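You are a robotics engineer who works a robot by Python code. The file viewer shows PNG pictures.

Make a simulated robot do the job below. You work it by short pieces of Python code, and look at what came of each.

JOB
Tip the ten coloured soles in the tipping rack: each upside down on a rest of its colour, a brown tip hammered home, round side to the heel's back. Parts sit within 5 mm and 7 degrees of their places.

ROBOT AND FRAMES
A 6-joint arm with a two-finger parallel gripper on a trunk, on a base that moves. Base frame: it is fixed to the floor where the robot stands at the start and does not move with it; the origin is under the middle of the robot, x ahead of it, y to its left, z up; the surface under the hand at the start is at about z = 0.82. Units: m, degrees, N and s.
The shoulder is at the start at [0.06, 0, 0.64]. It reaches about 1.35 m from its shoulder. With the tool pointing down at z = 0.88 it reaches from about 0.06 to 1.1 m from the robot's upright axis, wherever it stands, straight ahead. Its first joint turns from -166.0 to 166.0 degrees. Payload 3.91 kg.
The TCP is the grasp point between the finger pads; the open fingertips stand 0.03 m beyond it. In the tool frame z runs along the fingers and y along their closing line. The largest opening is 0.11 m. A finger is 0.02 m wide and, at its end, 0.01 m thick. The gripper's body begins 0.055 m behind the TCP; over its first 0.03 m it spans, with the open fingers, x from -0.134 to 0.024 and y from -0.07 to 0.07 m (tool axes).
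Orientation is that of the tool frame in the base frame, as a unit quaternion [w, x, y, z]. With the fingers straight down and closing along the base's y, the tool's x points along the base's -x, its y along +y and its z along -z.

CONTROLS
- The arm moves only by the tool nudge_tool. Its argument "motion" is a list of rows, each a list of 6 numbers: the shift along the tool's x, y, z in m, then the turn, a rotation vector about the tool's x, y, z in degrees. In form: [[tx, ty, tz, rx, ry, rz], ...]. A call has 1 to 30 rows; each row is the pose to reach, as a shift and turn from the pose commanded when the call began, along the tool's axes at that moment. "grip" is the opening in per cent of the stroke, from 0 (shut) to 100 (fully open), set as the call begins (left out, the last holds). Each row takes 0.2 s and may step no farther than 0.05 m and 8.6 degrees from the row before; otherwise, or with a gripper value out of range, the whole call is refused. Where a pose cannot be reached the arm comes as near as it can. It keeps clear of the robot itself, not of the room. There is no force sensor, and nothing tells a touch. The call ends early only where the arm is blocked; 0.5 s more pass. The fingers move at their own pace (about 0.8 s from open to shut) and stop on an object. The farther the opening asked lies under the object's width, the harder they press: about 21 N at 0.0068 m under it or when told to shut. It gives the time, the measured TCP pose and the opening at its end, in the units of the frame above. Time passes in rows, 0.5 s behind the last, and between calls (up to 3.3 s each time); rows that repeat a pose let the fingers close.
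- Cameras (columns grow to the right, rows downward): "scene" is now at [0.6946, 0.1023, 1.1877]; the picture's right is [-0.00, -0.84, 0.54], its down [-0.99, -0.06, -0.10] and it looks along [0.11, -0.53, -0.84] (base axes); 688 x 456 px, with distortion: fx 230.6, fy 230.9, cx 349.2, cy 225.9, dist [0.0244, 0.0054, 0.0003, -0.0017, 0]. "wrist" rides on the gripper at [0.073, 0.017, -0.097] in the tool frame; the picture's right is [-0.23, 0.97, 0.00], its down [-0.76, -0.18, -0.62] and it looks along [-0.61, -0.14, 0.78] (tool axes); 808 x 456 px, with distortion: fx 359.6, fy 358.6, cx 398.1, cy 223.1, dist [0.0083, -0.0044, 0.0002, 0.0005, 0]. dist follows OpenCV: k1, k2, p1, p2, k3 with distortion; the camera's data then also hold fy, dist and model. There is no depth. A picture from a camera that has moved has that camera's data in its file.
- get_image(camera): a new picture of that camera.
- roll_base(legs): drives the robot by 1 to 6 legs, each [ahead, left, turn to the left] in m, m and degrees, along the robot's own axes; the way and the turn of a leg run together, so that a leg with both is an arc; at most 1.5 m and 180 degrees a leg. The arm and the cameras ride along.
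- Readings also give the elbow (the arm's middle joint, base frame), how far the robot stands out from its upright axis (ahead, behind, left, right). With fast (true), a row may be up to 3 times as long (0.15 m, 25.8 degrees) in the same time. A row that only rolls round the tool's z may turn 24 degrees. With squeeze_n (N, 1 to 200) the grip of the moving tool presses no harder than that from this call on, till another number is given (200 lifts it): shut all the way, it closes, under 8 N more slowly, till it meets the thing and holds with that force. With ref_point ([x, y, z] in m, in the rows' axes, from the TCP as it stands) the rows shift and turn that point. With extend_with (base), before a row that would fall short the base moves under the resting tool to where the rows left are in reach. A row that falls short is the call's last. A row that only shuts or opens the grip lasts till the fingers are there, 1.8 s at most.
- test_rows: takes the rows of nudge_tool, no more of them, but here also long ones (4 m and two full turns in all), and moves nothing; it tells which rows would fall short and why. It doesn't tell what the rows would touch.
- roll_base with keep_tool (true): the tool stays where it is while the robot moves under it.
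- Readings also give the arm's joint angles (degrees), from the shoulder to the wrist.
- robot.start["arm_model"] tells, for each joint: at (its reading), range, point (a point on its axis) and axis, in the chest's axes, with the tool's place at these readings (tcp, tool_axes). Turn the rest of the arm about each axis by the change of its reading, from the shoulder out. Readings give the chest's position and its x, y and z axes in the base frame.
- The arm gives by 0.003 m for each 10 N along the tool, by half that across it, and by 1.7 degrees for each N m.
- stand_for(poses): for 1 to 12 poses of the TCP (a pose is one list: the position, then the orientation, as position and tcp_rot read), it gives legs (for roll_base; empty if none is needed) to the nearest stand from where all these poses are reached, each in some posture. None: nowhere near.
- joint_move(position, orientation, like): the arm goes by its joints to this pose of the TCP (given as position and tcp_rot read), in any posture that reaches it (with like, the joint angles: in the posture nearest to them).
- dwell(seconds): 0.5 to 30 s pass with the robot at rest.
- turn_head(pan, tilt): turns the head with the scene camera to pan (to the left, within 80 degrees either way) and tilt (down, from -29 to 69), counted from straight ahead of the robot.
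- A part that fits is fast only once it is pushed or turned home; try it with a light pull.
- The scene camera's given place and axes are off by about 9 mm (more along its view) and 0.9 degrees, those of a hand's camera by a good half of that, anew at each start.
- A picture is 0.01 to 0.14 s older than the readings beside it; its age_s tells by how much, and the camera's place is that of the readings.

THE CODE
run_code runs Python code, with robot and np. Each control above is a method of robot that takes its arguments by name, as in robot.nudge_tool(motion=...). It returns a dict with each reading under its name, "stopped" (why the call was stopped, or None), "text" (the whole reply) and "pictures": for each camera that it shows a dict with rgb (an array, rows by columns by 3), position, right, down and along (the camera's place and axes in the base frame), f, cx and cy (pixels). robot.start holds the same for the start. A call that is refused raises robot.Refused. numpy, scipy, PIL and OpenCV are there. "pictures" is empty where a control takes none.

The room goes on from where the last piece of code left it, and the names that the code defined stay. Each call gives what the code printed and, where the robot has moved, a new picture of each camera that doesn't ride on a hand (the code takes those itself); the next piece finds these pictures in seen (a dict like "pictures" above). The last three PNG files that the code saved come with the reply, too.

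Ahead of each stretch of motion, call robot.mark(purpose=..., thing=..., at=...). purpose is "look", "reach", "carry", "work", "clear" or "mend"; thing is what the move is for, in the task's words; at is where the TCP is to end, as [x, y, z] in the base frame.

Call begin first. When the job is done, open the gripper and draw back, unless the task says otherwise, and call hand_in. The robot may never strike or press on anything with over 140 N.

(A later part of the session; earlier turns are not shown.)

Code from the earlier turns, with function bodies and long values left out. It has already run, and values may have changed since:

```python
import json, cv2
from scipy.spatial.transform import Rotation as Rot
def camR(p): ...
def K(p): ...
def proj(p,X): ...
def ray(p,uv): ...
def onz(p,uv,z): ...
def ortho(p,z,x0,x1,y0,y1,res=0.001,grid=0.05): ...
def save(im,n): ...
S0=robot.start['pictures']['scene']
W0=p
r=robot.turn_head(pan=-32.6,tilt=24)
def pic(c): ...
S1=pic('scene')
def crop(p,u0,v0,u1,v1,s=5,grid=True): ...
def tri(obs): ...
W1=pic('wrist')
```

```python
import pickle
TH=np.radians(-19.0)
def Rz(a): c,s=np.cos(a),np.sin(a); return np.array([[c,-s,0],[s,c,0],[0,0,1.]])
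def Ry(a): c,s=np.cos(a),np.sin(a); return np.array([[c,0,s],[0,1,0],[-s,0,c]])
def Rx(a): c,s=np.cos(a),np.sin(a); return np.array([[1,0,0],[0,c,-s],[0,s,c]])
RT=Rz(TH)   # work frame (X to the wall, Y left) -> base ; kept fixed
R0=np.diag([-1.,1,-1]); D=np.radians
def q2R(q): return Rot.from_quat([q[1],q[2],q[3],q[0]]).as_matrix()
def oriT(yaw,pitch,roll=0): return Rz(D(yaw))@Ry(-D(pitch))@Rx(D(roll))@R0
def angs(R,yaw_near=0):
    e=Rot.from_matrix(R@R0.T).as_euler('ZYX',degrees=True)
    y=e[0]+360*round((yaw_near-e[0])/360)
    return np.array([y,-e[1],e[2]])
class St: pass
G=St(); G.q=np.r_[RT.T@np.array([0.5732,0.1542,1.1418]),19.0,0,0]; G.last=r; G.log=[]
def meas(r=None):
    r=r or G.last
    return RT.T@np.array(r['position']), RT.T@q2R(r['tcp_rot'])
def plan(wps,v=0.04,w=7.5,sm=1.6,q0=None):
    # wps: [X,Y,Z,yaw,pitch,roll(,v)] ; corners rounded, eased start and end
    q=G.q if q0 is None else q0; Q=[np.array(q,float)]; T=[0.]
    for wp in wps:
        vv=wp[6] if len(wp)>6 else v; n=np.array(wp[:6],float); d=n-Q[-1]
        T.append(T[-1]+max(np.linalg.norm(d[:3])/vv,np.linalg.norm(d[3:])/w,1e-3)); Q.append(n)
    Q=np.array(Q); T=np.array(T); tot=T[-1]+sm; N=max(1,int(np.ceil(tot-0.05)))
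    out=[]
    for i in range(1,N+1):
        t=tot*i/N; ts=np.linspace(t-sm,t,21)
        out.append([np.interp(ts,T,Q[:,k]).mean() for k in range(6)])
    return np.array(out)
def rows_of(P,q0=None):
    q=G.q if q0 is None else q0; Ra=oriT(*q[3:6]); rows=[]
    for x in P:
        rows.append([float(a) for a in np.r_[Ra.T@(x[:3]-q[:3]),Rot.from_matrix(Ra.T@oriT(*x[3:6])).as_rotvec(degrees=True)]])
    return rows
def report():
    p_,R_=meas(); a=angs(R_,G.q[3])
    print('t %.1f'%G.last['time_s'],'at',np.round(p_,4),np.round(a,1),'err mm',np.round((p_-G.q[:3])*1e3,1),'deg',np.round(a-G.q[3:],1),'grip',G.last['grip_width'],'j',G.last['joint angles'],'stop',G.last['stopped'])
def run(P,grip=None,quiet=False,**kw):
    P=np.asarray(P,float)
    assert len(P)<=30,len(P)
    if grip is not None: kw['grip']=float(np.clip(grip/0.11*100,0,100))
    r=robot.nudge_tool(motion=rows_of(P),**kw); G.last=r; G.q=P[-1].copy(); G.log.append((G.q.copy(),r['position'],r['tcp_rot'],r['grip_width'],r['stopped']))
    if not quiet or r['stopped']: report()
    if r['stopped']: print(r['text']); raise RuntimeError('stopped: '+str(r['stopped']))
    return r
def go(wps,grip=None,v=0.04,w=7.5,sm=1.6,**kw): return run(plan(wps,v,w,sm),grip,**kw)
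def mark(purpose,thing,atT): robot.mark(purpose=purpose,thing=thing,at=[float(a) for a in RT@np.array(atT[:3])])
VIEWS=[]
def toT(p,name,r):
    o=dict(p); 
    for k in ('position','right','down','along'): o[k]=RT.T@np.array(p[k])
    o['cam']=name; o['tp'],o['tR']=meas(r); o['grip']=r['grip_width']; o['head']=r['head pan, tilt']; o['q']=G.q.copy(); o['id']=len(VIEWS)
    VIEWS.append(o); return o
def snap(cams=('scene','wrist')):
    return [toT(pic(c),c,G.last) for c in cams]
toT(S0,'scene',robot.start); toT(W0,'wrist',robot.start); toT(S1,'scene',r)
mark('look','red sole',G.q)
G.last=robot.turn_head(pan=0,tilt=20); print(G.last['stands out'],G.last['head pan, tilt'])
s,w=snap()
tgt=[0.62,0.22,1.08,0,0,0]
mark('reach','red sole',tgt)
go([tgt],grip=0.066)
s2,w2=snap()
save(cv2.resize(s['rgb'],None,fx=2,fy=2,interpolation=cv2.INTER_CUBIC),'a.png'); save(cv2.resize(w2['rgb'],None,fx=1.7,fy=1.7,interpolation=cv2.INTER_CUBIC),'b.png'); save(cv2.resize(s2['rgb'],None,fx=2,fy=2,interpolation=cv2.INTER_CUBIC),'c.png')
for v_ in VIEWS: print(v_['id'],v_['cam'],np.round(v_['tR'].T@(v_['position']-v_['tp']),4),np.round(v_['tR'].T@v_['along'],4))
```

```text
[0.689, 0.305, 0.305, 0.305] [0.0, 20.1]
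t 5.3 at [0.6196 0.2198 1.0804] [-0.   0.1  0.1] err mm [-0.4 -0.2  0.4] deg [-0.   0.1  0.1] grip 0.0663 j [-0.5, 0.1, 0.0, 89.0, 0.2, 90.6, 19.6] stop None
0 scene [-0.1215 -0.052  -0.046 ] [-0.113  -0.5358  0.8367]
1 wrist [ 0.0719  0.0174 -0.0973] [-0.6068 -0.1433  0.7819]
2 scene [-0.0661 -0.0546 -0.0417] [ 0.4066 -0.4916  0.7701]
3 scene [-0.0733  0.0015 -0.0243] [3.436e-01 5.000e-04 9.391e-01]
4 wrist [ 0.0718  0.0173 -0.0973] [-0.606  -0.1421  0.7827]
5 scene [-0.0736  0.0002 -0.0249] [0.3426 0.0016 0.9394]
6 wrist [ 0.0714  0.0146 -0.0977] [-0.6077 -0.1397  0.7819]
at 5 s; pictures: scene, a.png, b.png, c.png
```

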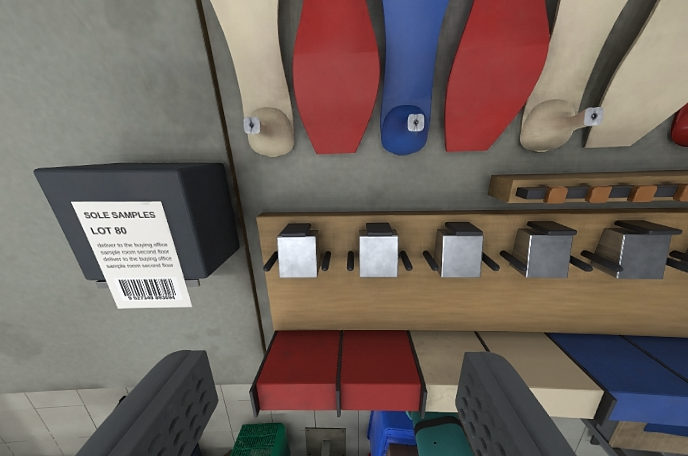

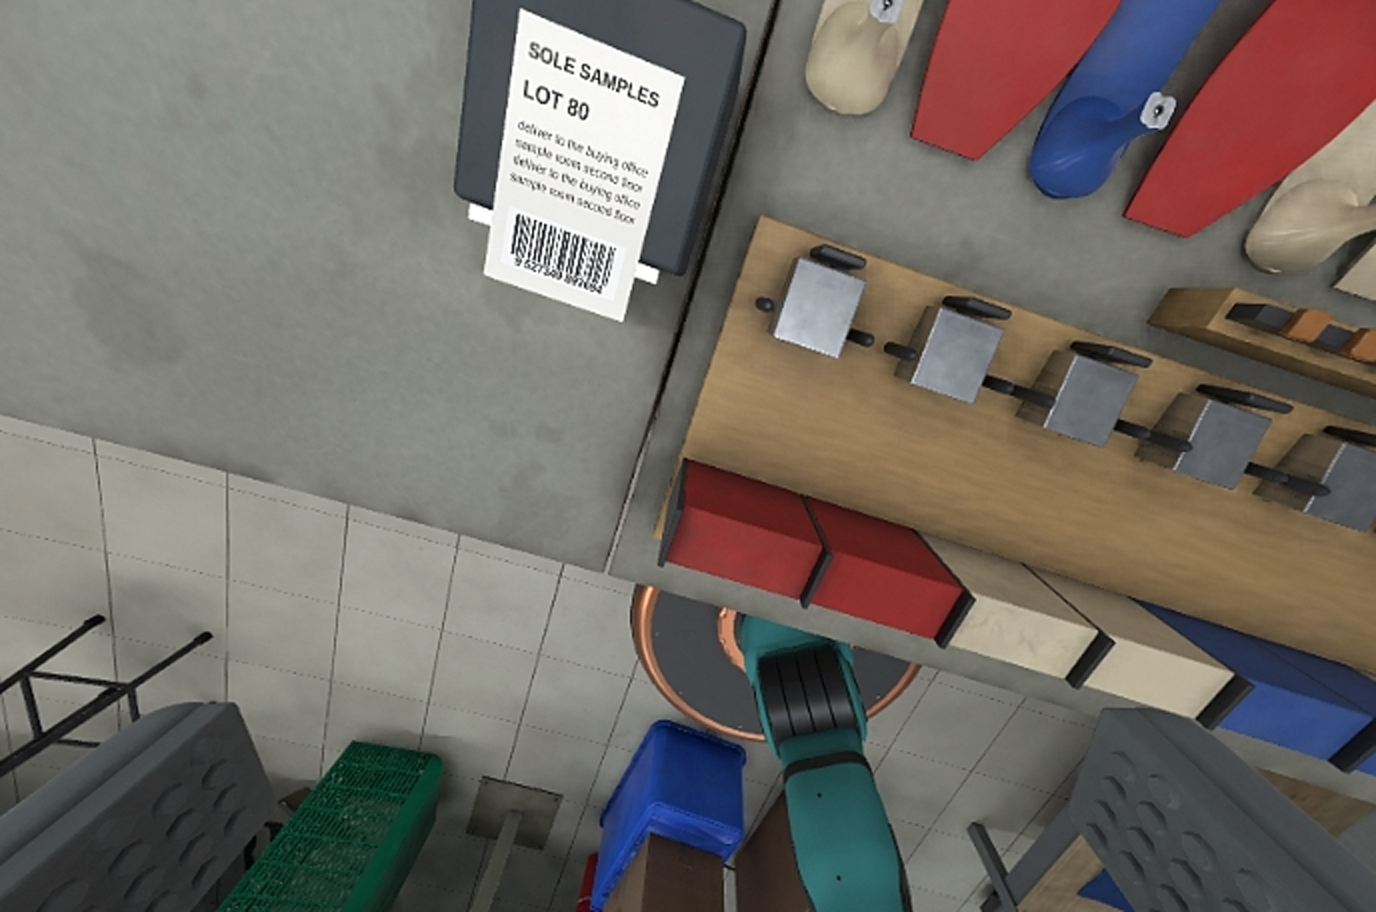

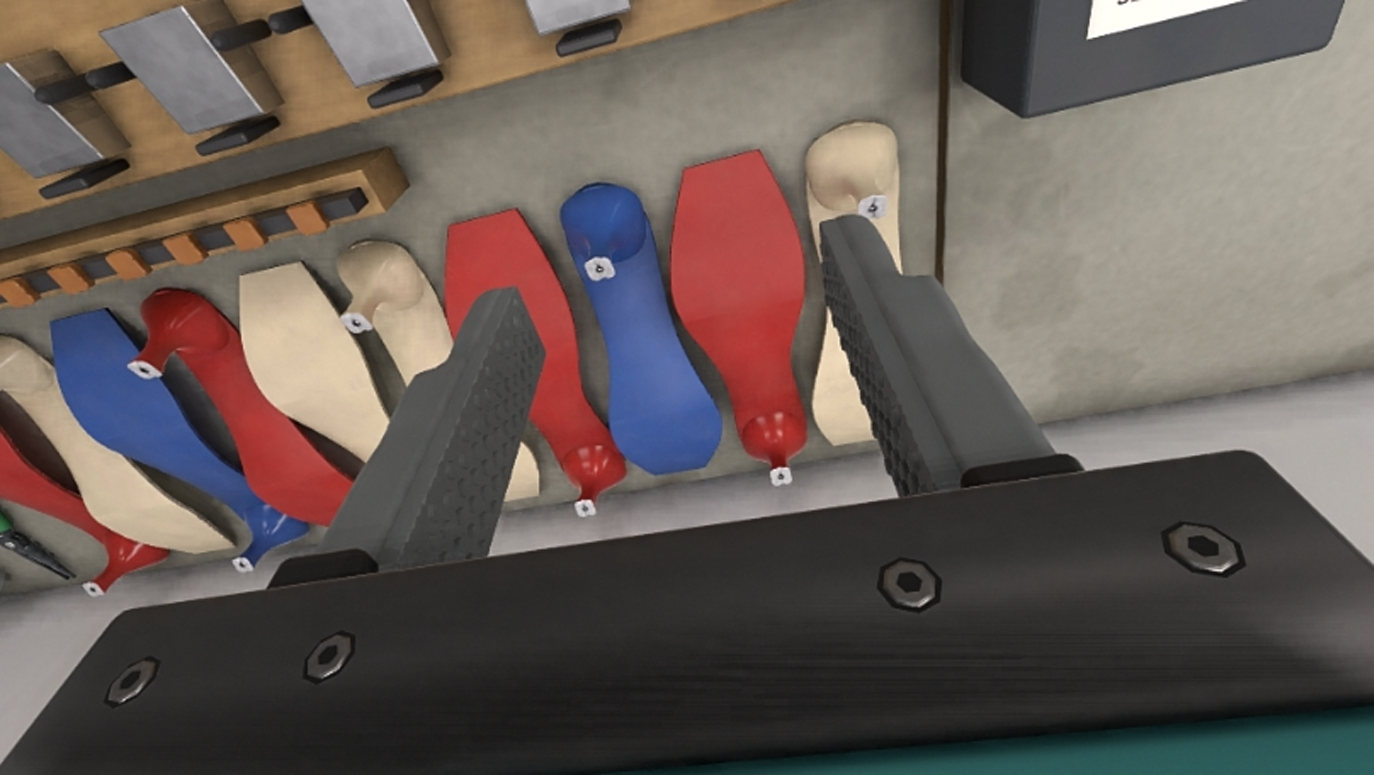

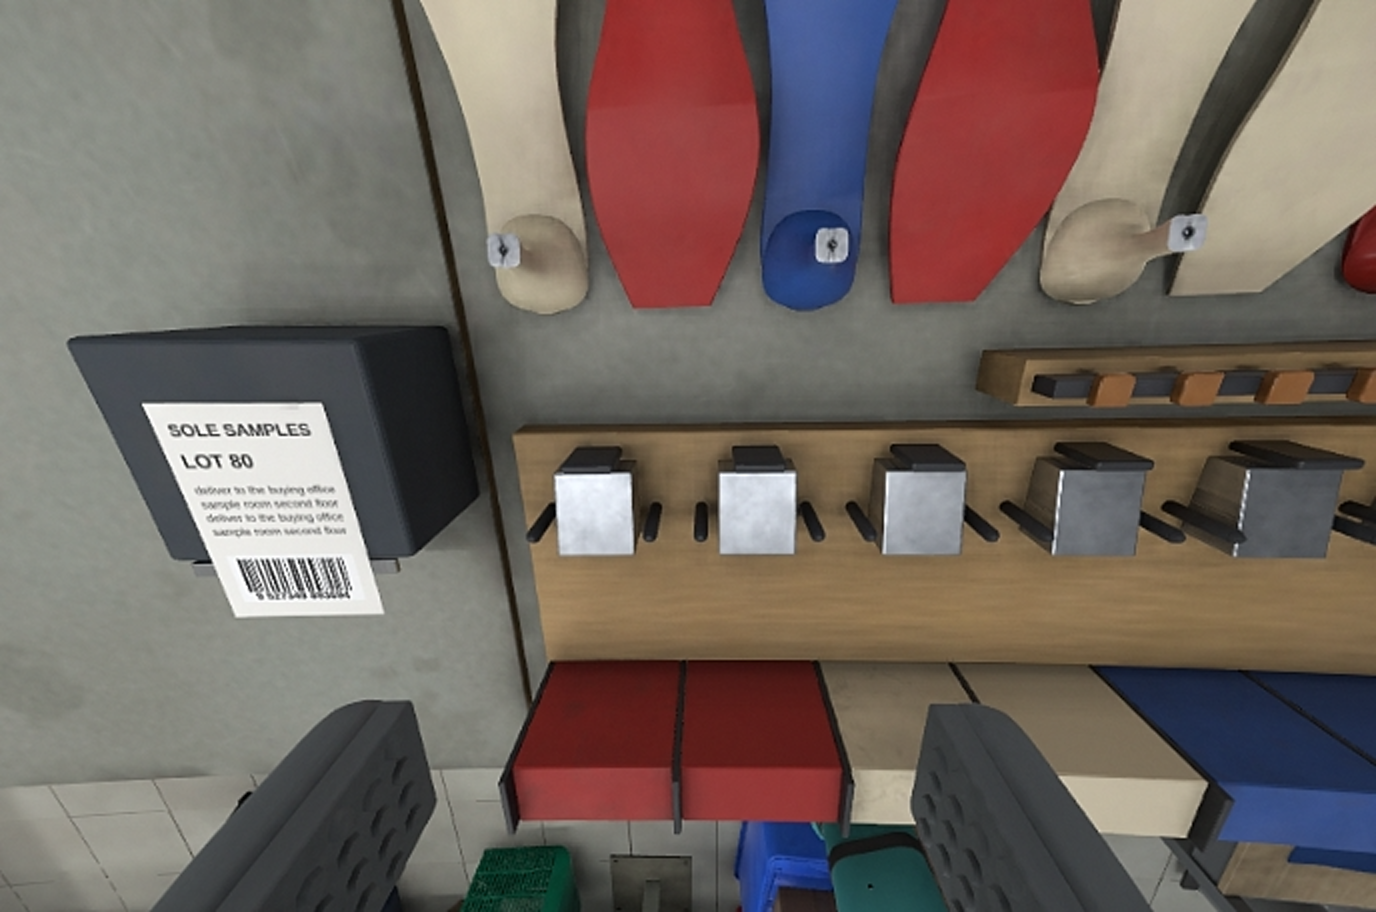

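```python
from scipy.optimize import least_squares
OBS={}
def add(vid,sc,**pts):
    for n,uv in pts.items():
        uv=(np.array(uv,float)+0.5)/sc-0.5 if sc!=1 else np.array(uv,float)
        OBS.setdefault(n,{})[vid]=uv
add(3,2,a1FL=(800,257),a1FR=(866,281),a1NR=(837,357),a1NL=(774,334),a2FL=(938,308),a2FR=(1002,331),a2NR=(973,403),a2NL=(911,381),a3FL=(1075,356),a3FR=(1137,376),a3NR=(1103,446),a3NL=(1043,424),
    h3=(1158,110),t2L=(912,138),t2R=(976,160),t4L=(1125,216),t4R=(1187,237),lFL=(520,9),lFR=(685,77),lNR=(622,321),lNL=(484,273),a4NL=(1175,466),a4NR=(1237,489))
add(5,2,a1NR=(635,554),a1NL=(559,554),a2NR=(794,554),a2NL=(720,554),a3NR=(961,554),a3NL=(883,554),a4NR=(1136,555),a4NL=(1051,555),a5NR=(1326,558),a5NL=(1234,557),
    h1=(503,250),h3=(832,245),h5=(1188,233),t2L=(634,308),t2R=(712,305),t4L=(893,302),t4R=(975,300),lFL=(142,404),lFR=(324,403),lNR=(384,613),lNL=(235,617),t6L=(1170,295),t6R=(1262,292))
add(1,1,h1=(359,214.5),h2=(309.5,306.5),h5=(114,196),a1NL=(359,83),a1NR=(315,80),a1FL=(358,125),a1FR=(318,121.5),a2NL=(264.5,74.5),a2NR=(219.5,71),a2FL=(272,117.5),a2FR=(231.5,114),
    a3NL=(166.5,65.5),a3NR=(120,62),a3FL=(184.5,110),a3FR=(141,106),a4NL=(66,55.5),a4NR=(18.5,52),t2L=(325.5,173),t2R=(291.5,170.7),t4L=(211.3,163.5),t4R=(175.8,161.3),t6L=(92.8,155),t6R=(55.8,152),
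    lNR=(450,84),lNL=(531,90),lFL=(506,194.5),lFR=(432,188.5))
add(0,1,h1=(234.7,194.3),h2=(330.3,108.5),h3=(335.8,237),h4=(396.7,156.3),h5=(404,265.3),h6=(445.2,191.3),h7=(453,286.3),h8=(482.5,217.5),h9=(490,302.5),h10=(512,238.3),
    a1NL=(175,334.5),a1NR=(220.3,339.5),a1FL=(196.5,286.5),a1FR=(236,295),a2NL=(263,345.5),a2NR=(295.5,349.3),a3NL=(327.5,354),a3NR=(351.8,357.3),a4NL=(376.5,360.5),a4NR=(396,363.5),a5NL=(415.5,366.8),a5NR=(431.5,369.2),
    t2L=(258.8,232),t2R=(286.7,242.2),t4L=(341,262),t4R=(361,269),t6L=(400.3,283.5),t6R=(414.5,289.3),lFR=(109.5,211.5),lNR=(10,357.5))
add(2,1,h3=(331.5,46.3),h5=(410.5,97),a1FL=(178,98.3),a1FR=(227,114.3),a1NR=(223,157),a1NL=(174.5,146.3),a2FL=(270.5,129.3),a2FR=(303,140),a2NR=(298,174.5),a2NL=(266.3,167.7),a3NL=(328.5,181.3),a3NR=(351.7,186.5),a4NL=(374,191.8),a4NR=(391.3,195.3),
    t2R=(272.3,55.5),t4L=(339,91),t4R=(361.3,102.5))
add(6,1.7,h1=(873,207),h2=(780,476),h3=(599,268),h4=(585,508),h5=(357,322),h7=(144,369),h8=(243,564),h10=(93,589),t2L=(760,150),t2R=(683,169),t4L=(517,208),t4R=(449,226),t6L=(302,262),t6R=(240,275),a4NL=(180,5),a4NR=(101,34),a3FR=(357,87),lFR=(1087,39))
def corr(v_,m,d=None):
    # mount error m (6, camera axes) and per-view error d (6, work axes)
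    o=dict(v_); Rc=camR(v_).T
    pos=v_['position']+Rc@m[:3]; Rc=Rc@Rot.from_rotvec(m[3:]).as_matrix()
    if d is not None: pos=pos+d[:3]; Rc=Rot.from_rotvec(d[3:]).as_matrix()@Rc
    o['position']=pos; o['right'],o['down'],o['along']=Rc.T
    return o
names=[n for n in OBS if len(OBS[n])>=2]
X0=np.array([tri([(VIEWS[i],uv) for i,uv in OBS[n].items()])[0] for n in names])
vids=sorted({i for n in names for i in OBS[n]})
def unpack(x):
    M={'scene':x[:6],'wrist':x[6:12]}; d=x[12:12+6*len(vids)].reshape(-1,6); X=x[12+6*len(vids):].reshape(-1,3)
    return M,d,X
def res(x):
    M,d,X=unpack(x); out=[]
    for k,i in enumerate(vids):
        c=corr(VIEWS[i],M[VIEWS[i]['cam']],d[k]); idx=[j for j,n in enumerate(names) if i in OBS[n]]
        out.append(((proj(c,X[idx])-np.array([OBS[names[j]][i] for j in idx]))/0.5).ravel())
    out+=[M['scene']/np.r_[.005,.005,.008,.01,.01,.01],M['wrist']/np.r_[.003,.003,.004,.006,.006,.006],(d/np.r_[.001,.001,.001,.002,.002,.002]).ravel()]
    return np.concatenate(out)
sol=least_squares(res,np.r_[np.zeros(12+6*len(vids)),X0.ravel()],loss='soft_l1',f_scale=2,x_scale=0.01)
M,d,X=unpack(sol.x); np.set_printoptions(suppress=True,precision=4,linewidth=160)
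print(np.sqrt(np.mean(sol.fun**2)))
for k in M: print(k,M[k][:3]*1e3,np.degrees(M[k][3:]))
print(np.c_[vids,d[:,:3]*1e3,np.degrees(d[:,3:])].round(2))
for n,x in sorted(zip(names,X),key=lambda a:a[0]): print(n,x,len(OBS[n]))
```

```text
0.9632914623195853
scene [ 4.413  10.0326 11.1701] [ 0.2637 -0.7364 -0.1452]
wrist [ 3.7681 -1.358   5.0619] [ 0.43   -0.0834 -0.4516]
[[ 0.    0.38  0.17 -0.24 -0.05 -0.05 -0.01]
 [ 1.    0.17  0.24 -0.55 -0.02  0.03  0.02]
 [ 2.    0.2  -0.36  0.13 -0.09  0.01 -0.03]
 [ 3.   -0.99 -0.28  0.7   0.12  0.02  0.02]
 [ 5.    0.25  0.06 -0.26  0.06 -0.03 -0.02]
 [ 6.   -0.11  0.17  0.23 -0.02  0.02  0.  ]]
a1FL [0.582  0.301  0.8576] 4
a1FR [0.5827 0.2578 0.8576] 4
a1NL [0.5347 0.3004 0.8668] 5
a1NR [0.5357 0.2572 0.8675] 5
a2FL [0.5823 0.2096 0.8602] 3
a2FR [0.5827 0.1669 0.8614] 3
a2NL [0.5361 0.2082 0.8679] 5
a2NR [0.5371 0.1658 0.8691] 5
a3FL [0.5826 0.1199 0.8647] 2
a3FR [0.5852 0.0734 0.8596] 3
a3NL [0.5378 0.116  0.8687] 5
a3NR [0.5386 0.0734 0.8695] 5
a4NL [0.5388 0.0235 0.869 ] 6
a4NR [ 0.5402 -0.0188  0.8701] 6
a5NL [ 0.5399 -0.0687  0.8691] 2
a5NR [ 0.5405 -0.1124  0.8688] 2
h1 [0.6953 0.3079 0.8702] 4
h10 [ 0.8939 -0.3543  0.8724] 2
h2 [0.8885 0.2368 0.8678] 3
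h3 [0.6973 0.1599 0.8708] 5
h4 [0.8887 0.0887 0.8703] 2
h5 [0.6992 0.0111 0.8714] 5
h7 [ 0.7013 -0.136   0.8712] 2
h8 [ 0.8905 -0.205   0.8731] 2
lFL [0.6293 0.4652 0.8945] 3
lFR [0.6307 0.3877 0.8947] 5
lNL [0.5152 0.4621 0.8956] 3
lNR [0.5168 0.386  0.8958] 4
t2L [0.669  0.2577 0.8221] 5
t2R [0.6708 0.2134 0.8207] 6
t4L [0.6715 0.1111 0.8216] 6
t4R [0.6726 0.0666 0.8218] 6
t6L [ 0.6734 -0.033   0.825 ] 4
t6R [ 0.6735 -0.0775  0.8248] 4
at 5 s; pictures: none, as the robot has not moved
```

```python
def tile(ims,nc):
    h=max(i.shape[0] for i in ims); w=max(i.shape[1] for i in ims); nr=-(-len(ims)//nc)
    o=np.zeros((nr*(h+4),nc*(w+4),3),np.uint8)
    for k,i in enumerate(ims): o[(k//nc)*(h+4):(k//nc)*(h+4)+i.shape[0],(k%nc)*(w+4):(k%nc)*(w+4)+i.shape[1]]=i
    return o
def gam(im,g=0.6): return (255*(im/255.)**g).astype(np.uint8)
V=VIEWS
save(gam(tile([crop(V[3],80,335,160,425,7),crop(V[3],515,335,595,425,7),crop(V[5],160,335,240,425,7),crop(V[5],440,335,520,425,7)],2)),'a.png')
save(gam(tile([crop(V[1],210,160,290,240,7),crop(V[1],525,95,605,175,7),crop(V[6],260,150,340,230,7),crop(V[6],460,110,540,190,7)],2)),'b.png')
save(gam(tile([crop(V[5],480,160,688,215,7),crop(V[6],0,80,208,190,7)],1),0.8),'c.png')
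```

```text
at 5 s; pictures: a.png, b.png, c.png
```

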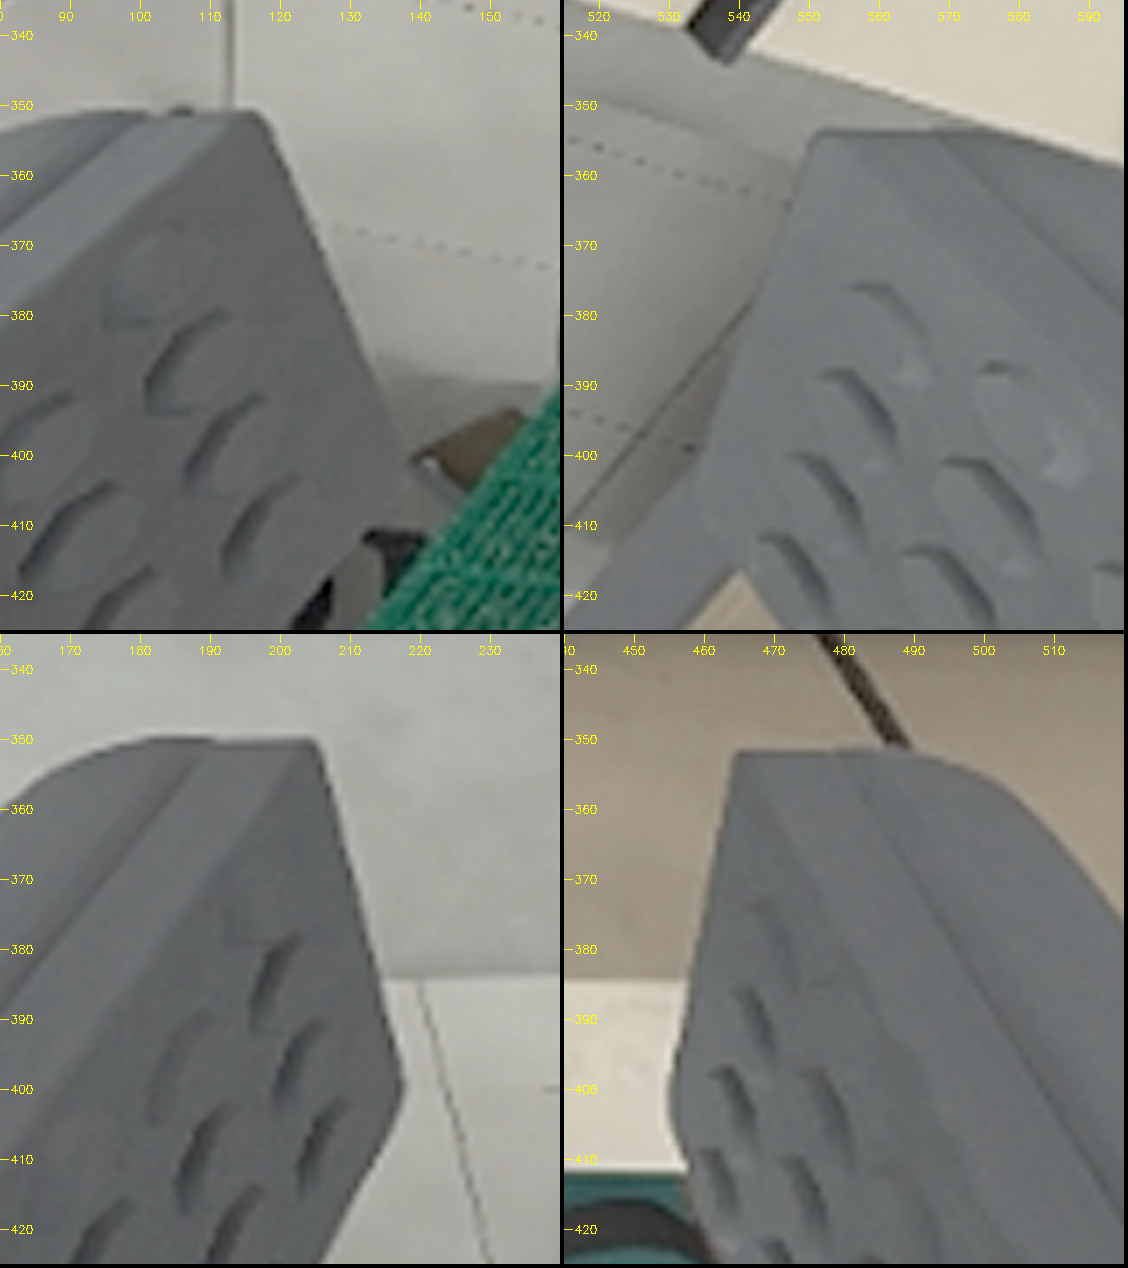

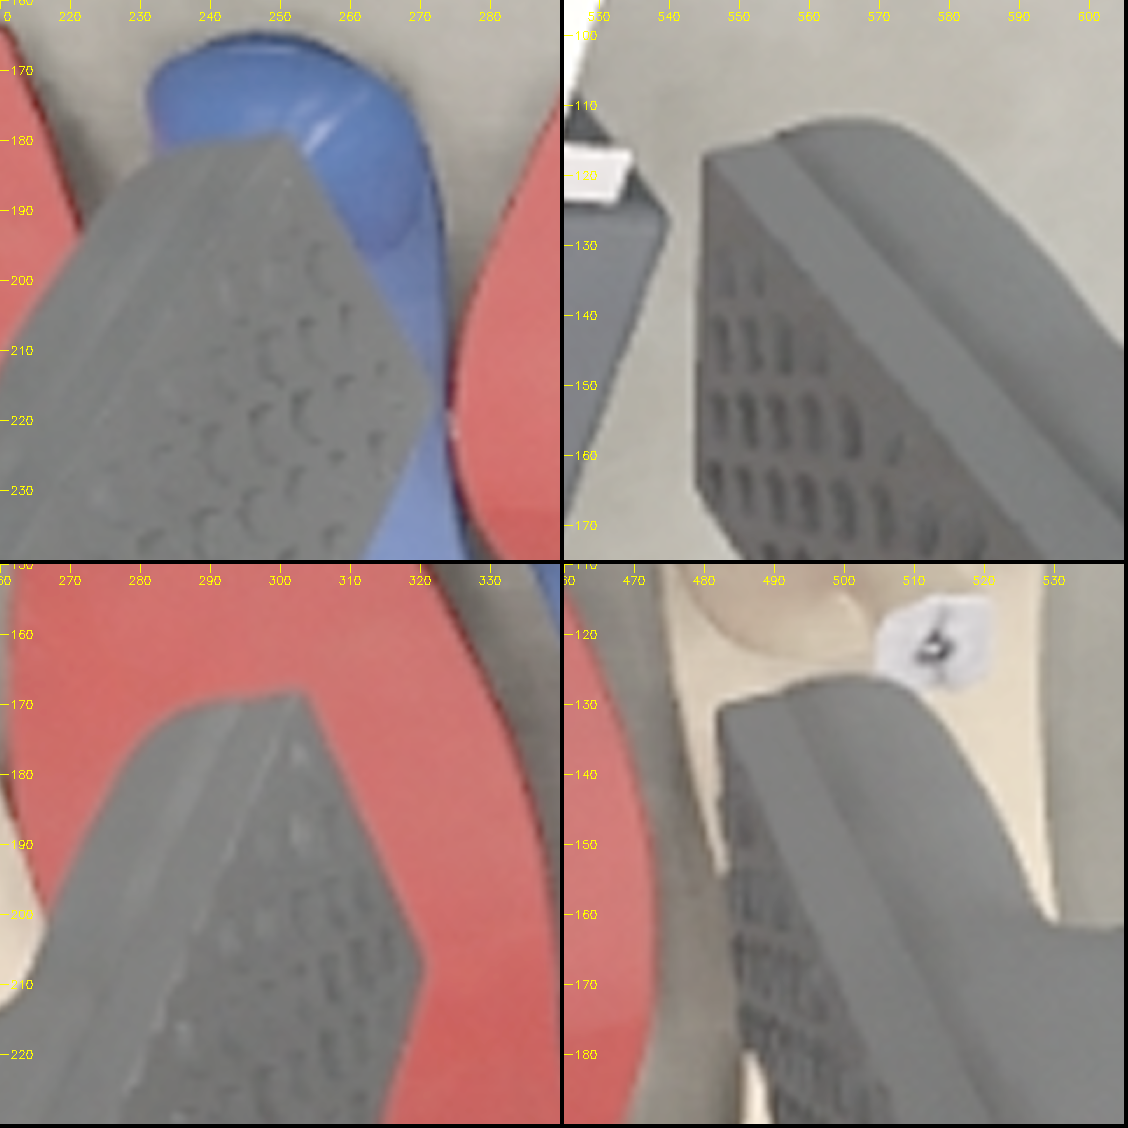

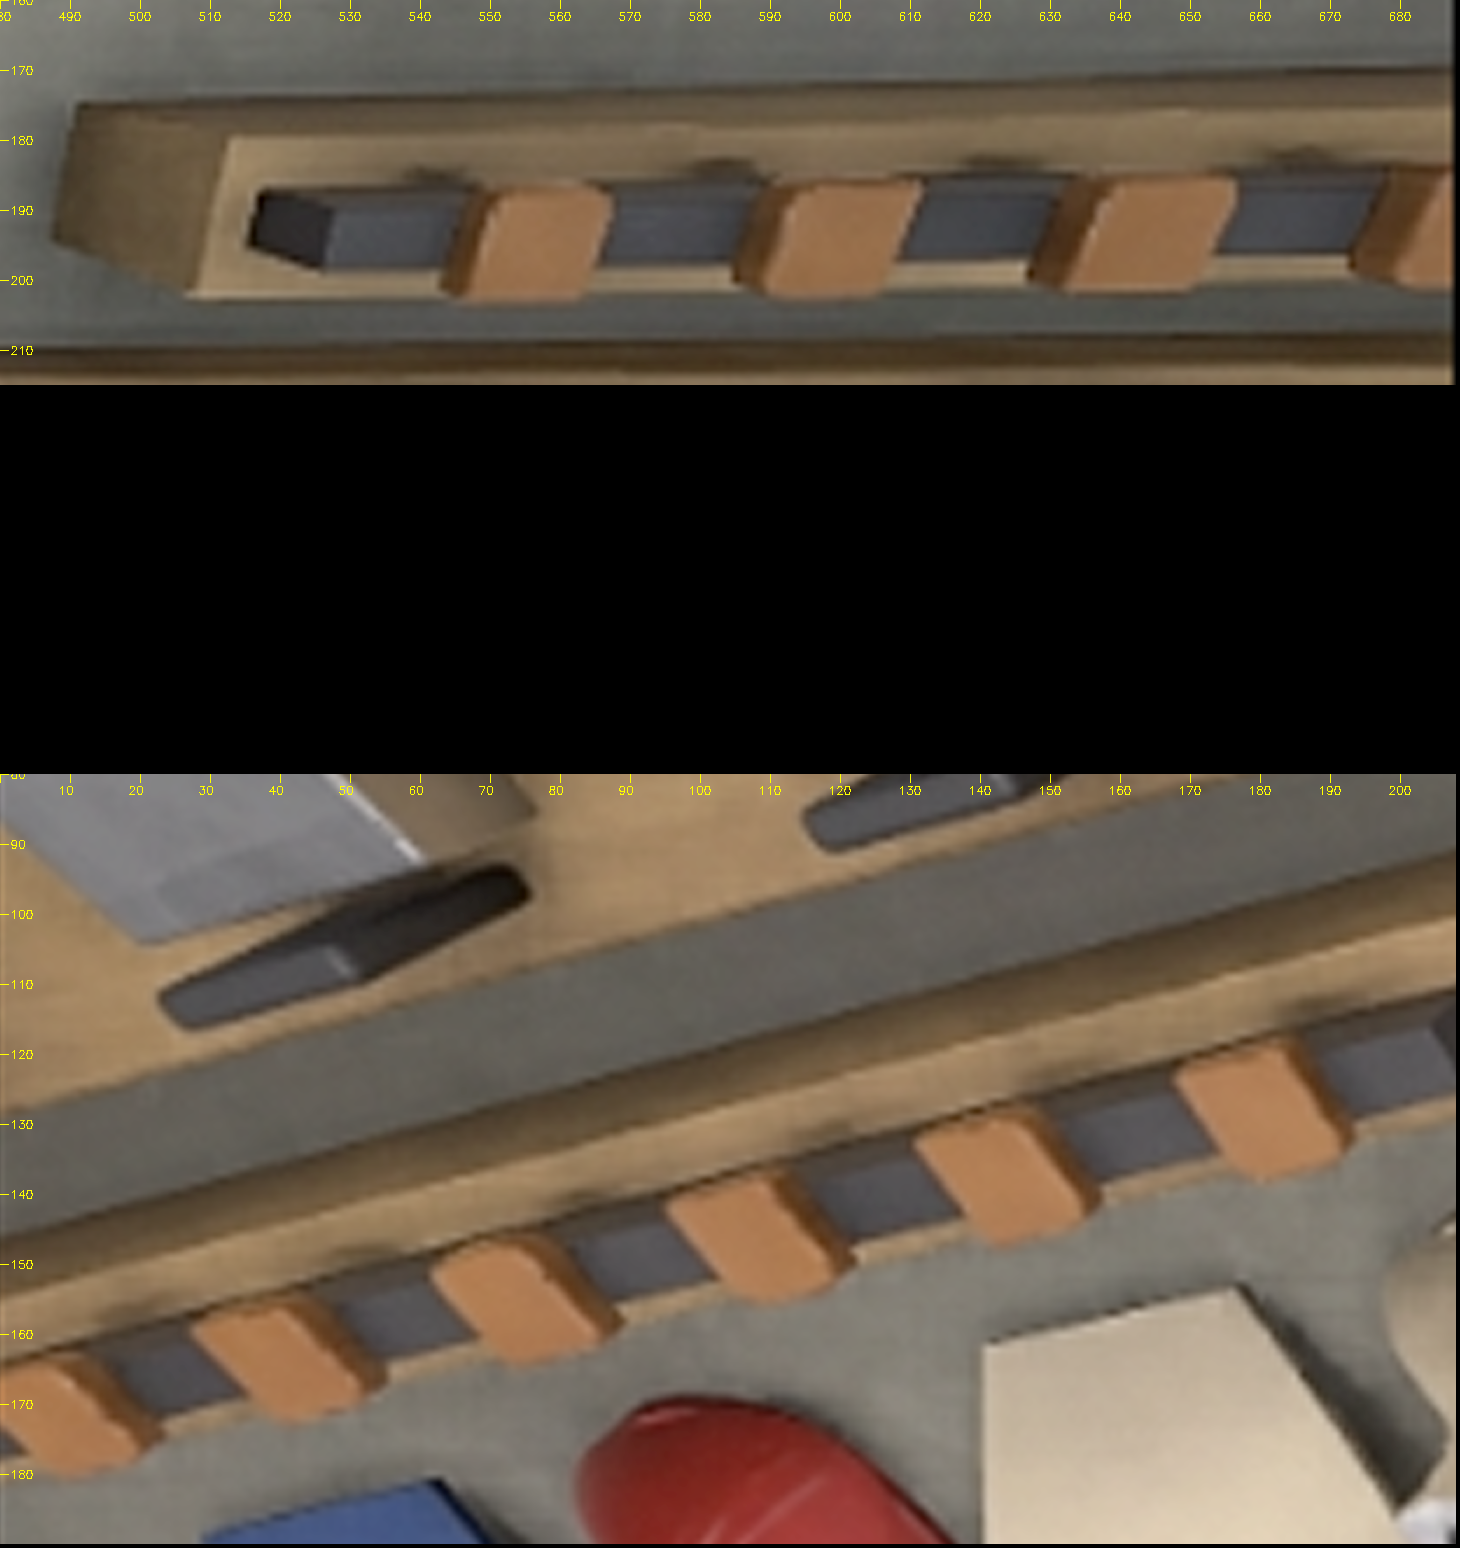

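```python
FING=[(3,-1,1,(117.5,351)),(3,1,1,(139,403)),(3,-1,-1,(551,353.5)),(3,1,-1,(533.3,405.5)),(5,-1,1,(205.3,350)),(5,1,1,(218,399.5)),(5,-1,-1,(464.5,351.5)),(5,1,-1,(454.5,402)),
      (1,1,-1,(250.7,178.7)),(1,-1,-1,(272.3,218)),(1,1,1,(544.7,117)),(1,-1,1,(543.7,164.5)),(6,1,-1,(303,167.7)),(6,-1,-1,(321,207.5)),(6,1,1,(481.8,130.3))]
def relpose(v_): return v_['tR'].T@(v_['position']-v_['tp']), v_['tR'].T@camR(v_).T
NOM={'wrist':relpose(V[1]),'scene':relpose(V[3])}
for v_ in V: v_['st']=0 if v_['id']<5 else 1
V[0]['nom']=relpose(V[0]); V[2]['nom']=relpose(V[2])
def toolcam(v_,M):
    p_,R_=v_.get('nom',NOM[v_['cam']]); m=M[v_['cam']]
    return p_+R_@m[:3], R_@Rot.from_rotvec(m[3:]).as_matrix()
def mk(v_,p_,R_):
    o=dict(v_); o['position']=p_; o['right'],o['down'],o['along']=R_.T; return o
STP={0:(np.mean([V[i]['tp'] for i in range(5)],0),Rot.from_matrix([V[i]['tR'] for i in range(5)]).mean().as_matrix()),1:(V[5]['tp'],V[5]['tR'])}
def stpose(s,d=None):
    p_,R_=STP[s]
    if d is not None: p_=p_+d[:3]; R_=Rot.from_rotvec(d[3:]).as_matrix()@R_
    return p_,R_
def wcam(v_,M,d=None):
    tp,tR=stpose(v_['st'],d); p_,R_=toolcam(v_,M); o=mk(v_,tp+tR@p_,tR@R_); o['tp'],o['tR']=tp,tR; return o
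def BA(verbose=True):
    global M,DS,PT,FG
    names=[n for n in OBS if len(OBS[n])>=2]; vids=sorted({i for n in names for i in OBS[n]}); sts=sorted({V[i]['st'] for i in vids})
    X0=np.array([tri([(wcam(V[i],M),uv) for i,uv in OBS[n].items()])[0] for n in names])
    idx={i:[j for j,n in enumerate(names) if i in OBS[n]] for i in vids}; uvs={i:np.array([OBS[names[j]][i] for j in idx[i]]) for i in vids}
    ns=len(sts)
    def un(x): return {'scene':x[:6],'wrist':x[6:12]},x[12:15],dict(zip(sts,x[15:15+6*ns].reshape(-1,6))),x[15+6*ns:].reshape(-1,3)
    def res(x):
        M_,fg,d,X=un(x); out=[]
        for i in vids: out.append(((proj(wcam(V[i],M_,d[V[i]['st']]),X[idx[i]])-uvs[i])/0.5).ravel())
        for i,sx,sy,uv in FING:
            c=mk(V[i],*toolcam(V[i],M_)); out.append((proj(c,np.array([sx*(0.01+fg[0]),sy*(V[i]['grip']/2+fg[1]),0.03+fg[2]]))-uv)/0.7)
        out+=[M_['scene']/np.r_[.006,.006,.009,.012,.012,.012],M_['wrist']/np.r_[.004,.004,.005,.007,.007,.007],fg/np.r_[.001,.0005,.001]]+[d[s]/np.r_[.0005,.0005,.0005,.002,.002,.002] for s in sts]
        return np.concatenate(out)
    sol=least_squares(res,np.r_[M['scene'],M['wrist'],np.zeros(3+6*ns),X0.ravel()],loss='soft_l1',f_scale=2,x_scale=0.01)
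    M,FG,DS,X=un(sol.x); PT=dict(zip(names,X))
    print('rms',np.sqrt(np.mean(sol.fun**2)),'finger',FG*1e3)
    for k in M: print(k,M[k][:3]*1e3,np.degrees(M[k][3:]))
    for s in sts: print(s,(DS[s][:3]*1e3).round(2),np.degrees(DS[s][3:]).round(2))
    if verbose:
        for n in sorted(PT): print(n,PT[n],len(OBS[n]),end=' | ')
        for i,sx,sy,uv in FING: print((proj(mk(V[i],*toolcam(V[i],M)),np.array([sx*(0.01+FG[0]),sy*(V[i]['grip']/2+FG[1]),0.03+FG[2]]))-uv).round(1),end='')
BA()
def C(i):
    v_=V[i] if isinstance(i,(int,np.integer)) else i
    return wcam(v_,M,DS.get(v_['st']))
def CT(i):
    v_=V[i] if isinstance(i,(int,np.integer)) else i
    return mk(v_,*toolcam(v_,M))
def snap(cams=('scene','wrist')):
    s=max(STP)+1; STP[s]=meas(); out=[]
    for c in cams:
        o=toT(pic(c),c,G.last); o['st']=s; out.append(o)
    return out
```

```text
rms 1.1327247203229094 finger [-0.4663  0.7298  0.169 ]
scene [ 6.1878  8.9013 11.7079] [ 0.1568 -0.7008  0.053 ]
wrist [ 0.949  -1.0668  6.9804] [ 0.2959  0.0227 -0.2955]
0 [-0.05 -0.05 -0.45] [0.   0.08 0.05]
1 [0.05 0.05 0.45] [ 0.04 -0.03 -0.06]
a1FL [0.5829 0.2995 0.8596] 4 | a1FR [0.5835 0.2567 0.8595] 4 | a1NL [0.5361 0.2989 0.8685] 5 | a1NR [0.537  0.256  0.8694] 5 | a2FL [0.583  0.2091 0.8624] 3 | a2FR [0.5833 0.1665 0.8633] 3 | a2NL [0.5372 0.2074 0.8698] 5 | a2NR [0.5381 0.1654 0.8711] 5 | a3FL [0.5833 0.1195 0.8659] 2 | a3FR [0.5856 0.0744 0.8618] 3 | a3NL [0.5386 0.1162 0.8709] 5 | a3NR [0.5394 0.0741 0.8719] 5 | a4NL [0.5395 0.0251 0.8718] 6 | a4NR [ 0.5408 -0.0163  0.8731] 6 | a5NL [ 0.5408 -0.0651  0.8733] 2 | a5NR [ 0.5412 -0.108   0.8732] 2 | h1 [0.6954 0.3058 0.8719] 4 | h10 [ 0.8897 -0.3489  0.8758] 2 | h2 [0.8867 0.2352 0.8701] 3 | h3 [0.6969 0.1593 0.872 ] 5 | h4 [0.8865 0.0885 0.8727] 2 | h5 [0.6979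 0.0128 0.8745] 5 | h7 [ 0.6995 -0.1316  0.8749] 2 | h8 [ 0.887  -0.2018  0.876 ] 2 | lFL [0.6303 0.4617 0.895 ] 3 | lFR [0.6315 0.3855 0.8956] 5 | lNL [0.5174 0.4592 0.8963] 3 | lNR [0.5184 0.3842 0.8969] 4 | t2L [0.669  0.2562 0.8243] 5 | t2R [0.6706 0.2125 0.8231] 6 | t4L [0.671  0.1113 0.8244] 6 | t4R [0.6719 0.0674 0.8247] 6 | t6L [ 0.6723 -0.0303  0.8292] 4 | t6R [ 0.6723 -0.074   0.8293] 4 | [0.2 0.8][0.3 0.3][ 1.  -0.7][ 0.3 -0.6][-0.3 -0.2][0.2 1.5][-0.4 -1. ][-0.5 -0. ][-0.  -0.1][-0.4 -1.7][0.3 0.6][0.2 0.4][0.2 0. ][-0.2 -0.4][-0.5  0.5]
at 5 s; pictures: none, as the robot has not moved
```

```python
from scipy import ndimage as ndi
def redness(im):
    f=im.astype(float)+3; return (f[...,0]-f[...,1])/(f[...,0]+f[...,1])
def sdf(mask): return ndi.distance_transform_edt(~mask)-ndi.distance_transform_edt(mask)
SD={}
for i in (0,1,5,6):
    im=cv2.resize(V[i]['rgb'],None,fx=4,fy=4,interpolation=cv2.INTER_CUBIC); m=redness(im)>0.32
    lab,n=ndi.label(m); c=proj(C(i),np.array([0.72,0.235,0.835])); l=lab[int(c[1]*4),int(c[0]*4)]
    SD[i]=ndi.gaussian_filter(sdf(ndi.binary_fill_holes(lab==l))/4,1.5)
xs=np.arange(0.672,0.885,0.004); kn=np.arange(0.672,0.8925,0.011)
def outl(x):
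    z=np.interp(xs,kn,x[2:2+len(kn)]); w=np.interp(xs,kn,x[2+len(kn):]); yc=x[0]+x[1]*(xs-0.79)
    return np.r_[np.c_[xs,yc+w,z],np.c_[xs,yc-w,z]]
def res(x):
    P=outl(x); out=[]
    for i in SD:
        uv=proj(C(i),P); H,W_=V[i]['rgb'].shape[:2]; ok=(uv[:,1]>3)&(uv[:,0]>3)
        out.append(ndi.map_coordinates(SD[i],[(uv[:,1]+.5)*4-.5,(uv[:,0]+.5)*4-.5],order=1,mode='nearest')*ok)
    out+=[np.diff(x[2:2+len(kn)],2)/0.002,np.diff(x[2+len(kn):],2)/0.003]
    return np.concatenate(out)
x0=np.r_[0.235,0,np.interp(kn,[0.67,0.76,0.9],[0.825,0.84,0.825]),np.interp(kn,[0.67,0.74,0.82,0.88],[0.022,0.042,0.022,0.025])]
sol=least_squares(res,x0,loss='soft_l1',f_scale=0.5,x_scale=0.01); x=sol.x
print(x[:2],np.sqrt(np.mean(sol.fun**2))); print(np.c_[kn,x[2:2+len(kn)],x[2+len(kn):]])
SOLEFIT=x.copy()
def overlay(c,P,box,s=4,col=(0,255,0),base=None):
    o=crop(c,*box,s) if base is None else base
    for u,v_ in proj(c,np.asarray(P).reshape(-1,3)):
        if abs(u)<5000: cv2.circle(o,(int(round((u-box[0])*s*16)),int(round((v_-box[1])*s*16))),20,col,-1,cv2.LINE_AA,4)
    return o
save(tile([overlay(C(0),outl(x),(240,95,350,255)),overlay(C(1),outl(x),(250,160,360,320)),overlay(C(6),outl(x),(380,80,490,295),3)],3),'a.png')
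# wall foot line and box top
for i,pts in ((0,[(262,61),(400,151),(510,231)]),(1,[(250,298),(390,304),(440,306)]),(6,[(620,249),(700,234),(800,219)])):
    print(i,onz(C(i),pts,0.82))
save(gam(crop(V[5],230,300,688,430,3)),'b.png')
save(gam(crop(V[3],300,200,688,400,3.5)),'c.png')
```

```text
[ 0.231  -0.0136] 1.0855273527567373
[[0.672  0.8188 0.0204]
 [0.683  0.8232 0.0267]
 [0.694  0.8282 0.0311]
 [0.705  0.834  0.0353]
 [0.716  0.8401 0.0382]
 [0.727  0.8463 0.0402]
 [0.738  0.8517 0.0398]
 [0.749  0.8562 0.0385]
 [0.76   0.8541 0.0358]
 [0.771  0.851  0.0325]
 [0.782  0.8472 0.0293]
 [0.793  0.8429 0.0269]
 [0.804  0.838  0.0253]
 [0.815  0.8324 0.0247]
 [0.826  0.8268 0.0243]
 [0.837  0.8212 0.0245]
 [0.848  0.8158 0.025 ]
 [0.859  0.8106 0.0256]
 [0.87   0.8058 0.0262]
 [0.881  0.801  0.0272]
 [0.892  0.7962 0.0283]]
0 [[ 0.9245  0.3487  0.82  ]
 [ 0.9499  0.045   0.82  ]
 [ 0.958  -0.4539  0.82  ]]
1 [[0.9388 0.1202 0.82  ]
 [0.9279 0.3649 0.82  ]
 [0.9234 0.4539 0.82  ]]
6 [[0.9302 0.4493 0.82  ]
 [0.9253 0.544  0.82  ]
 [0.9263 0.6566 0.82  ]]
at 5 s; pictures: a.png, b.png, c.png
```

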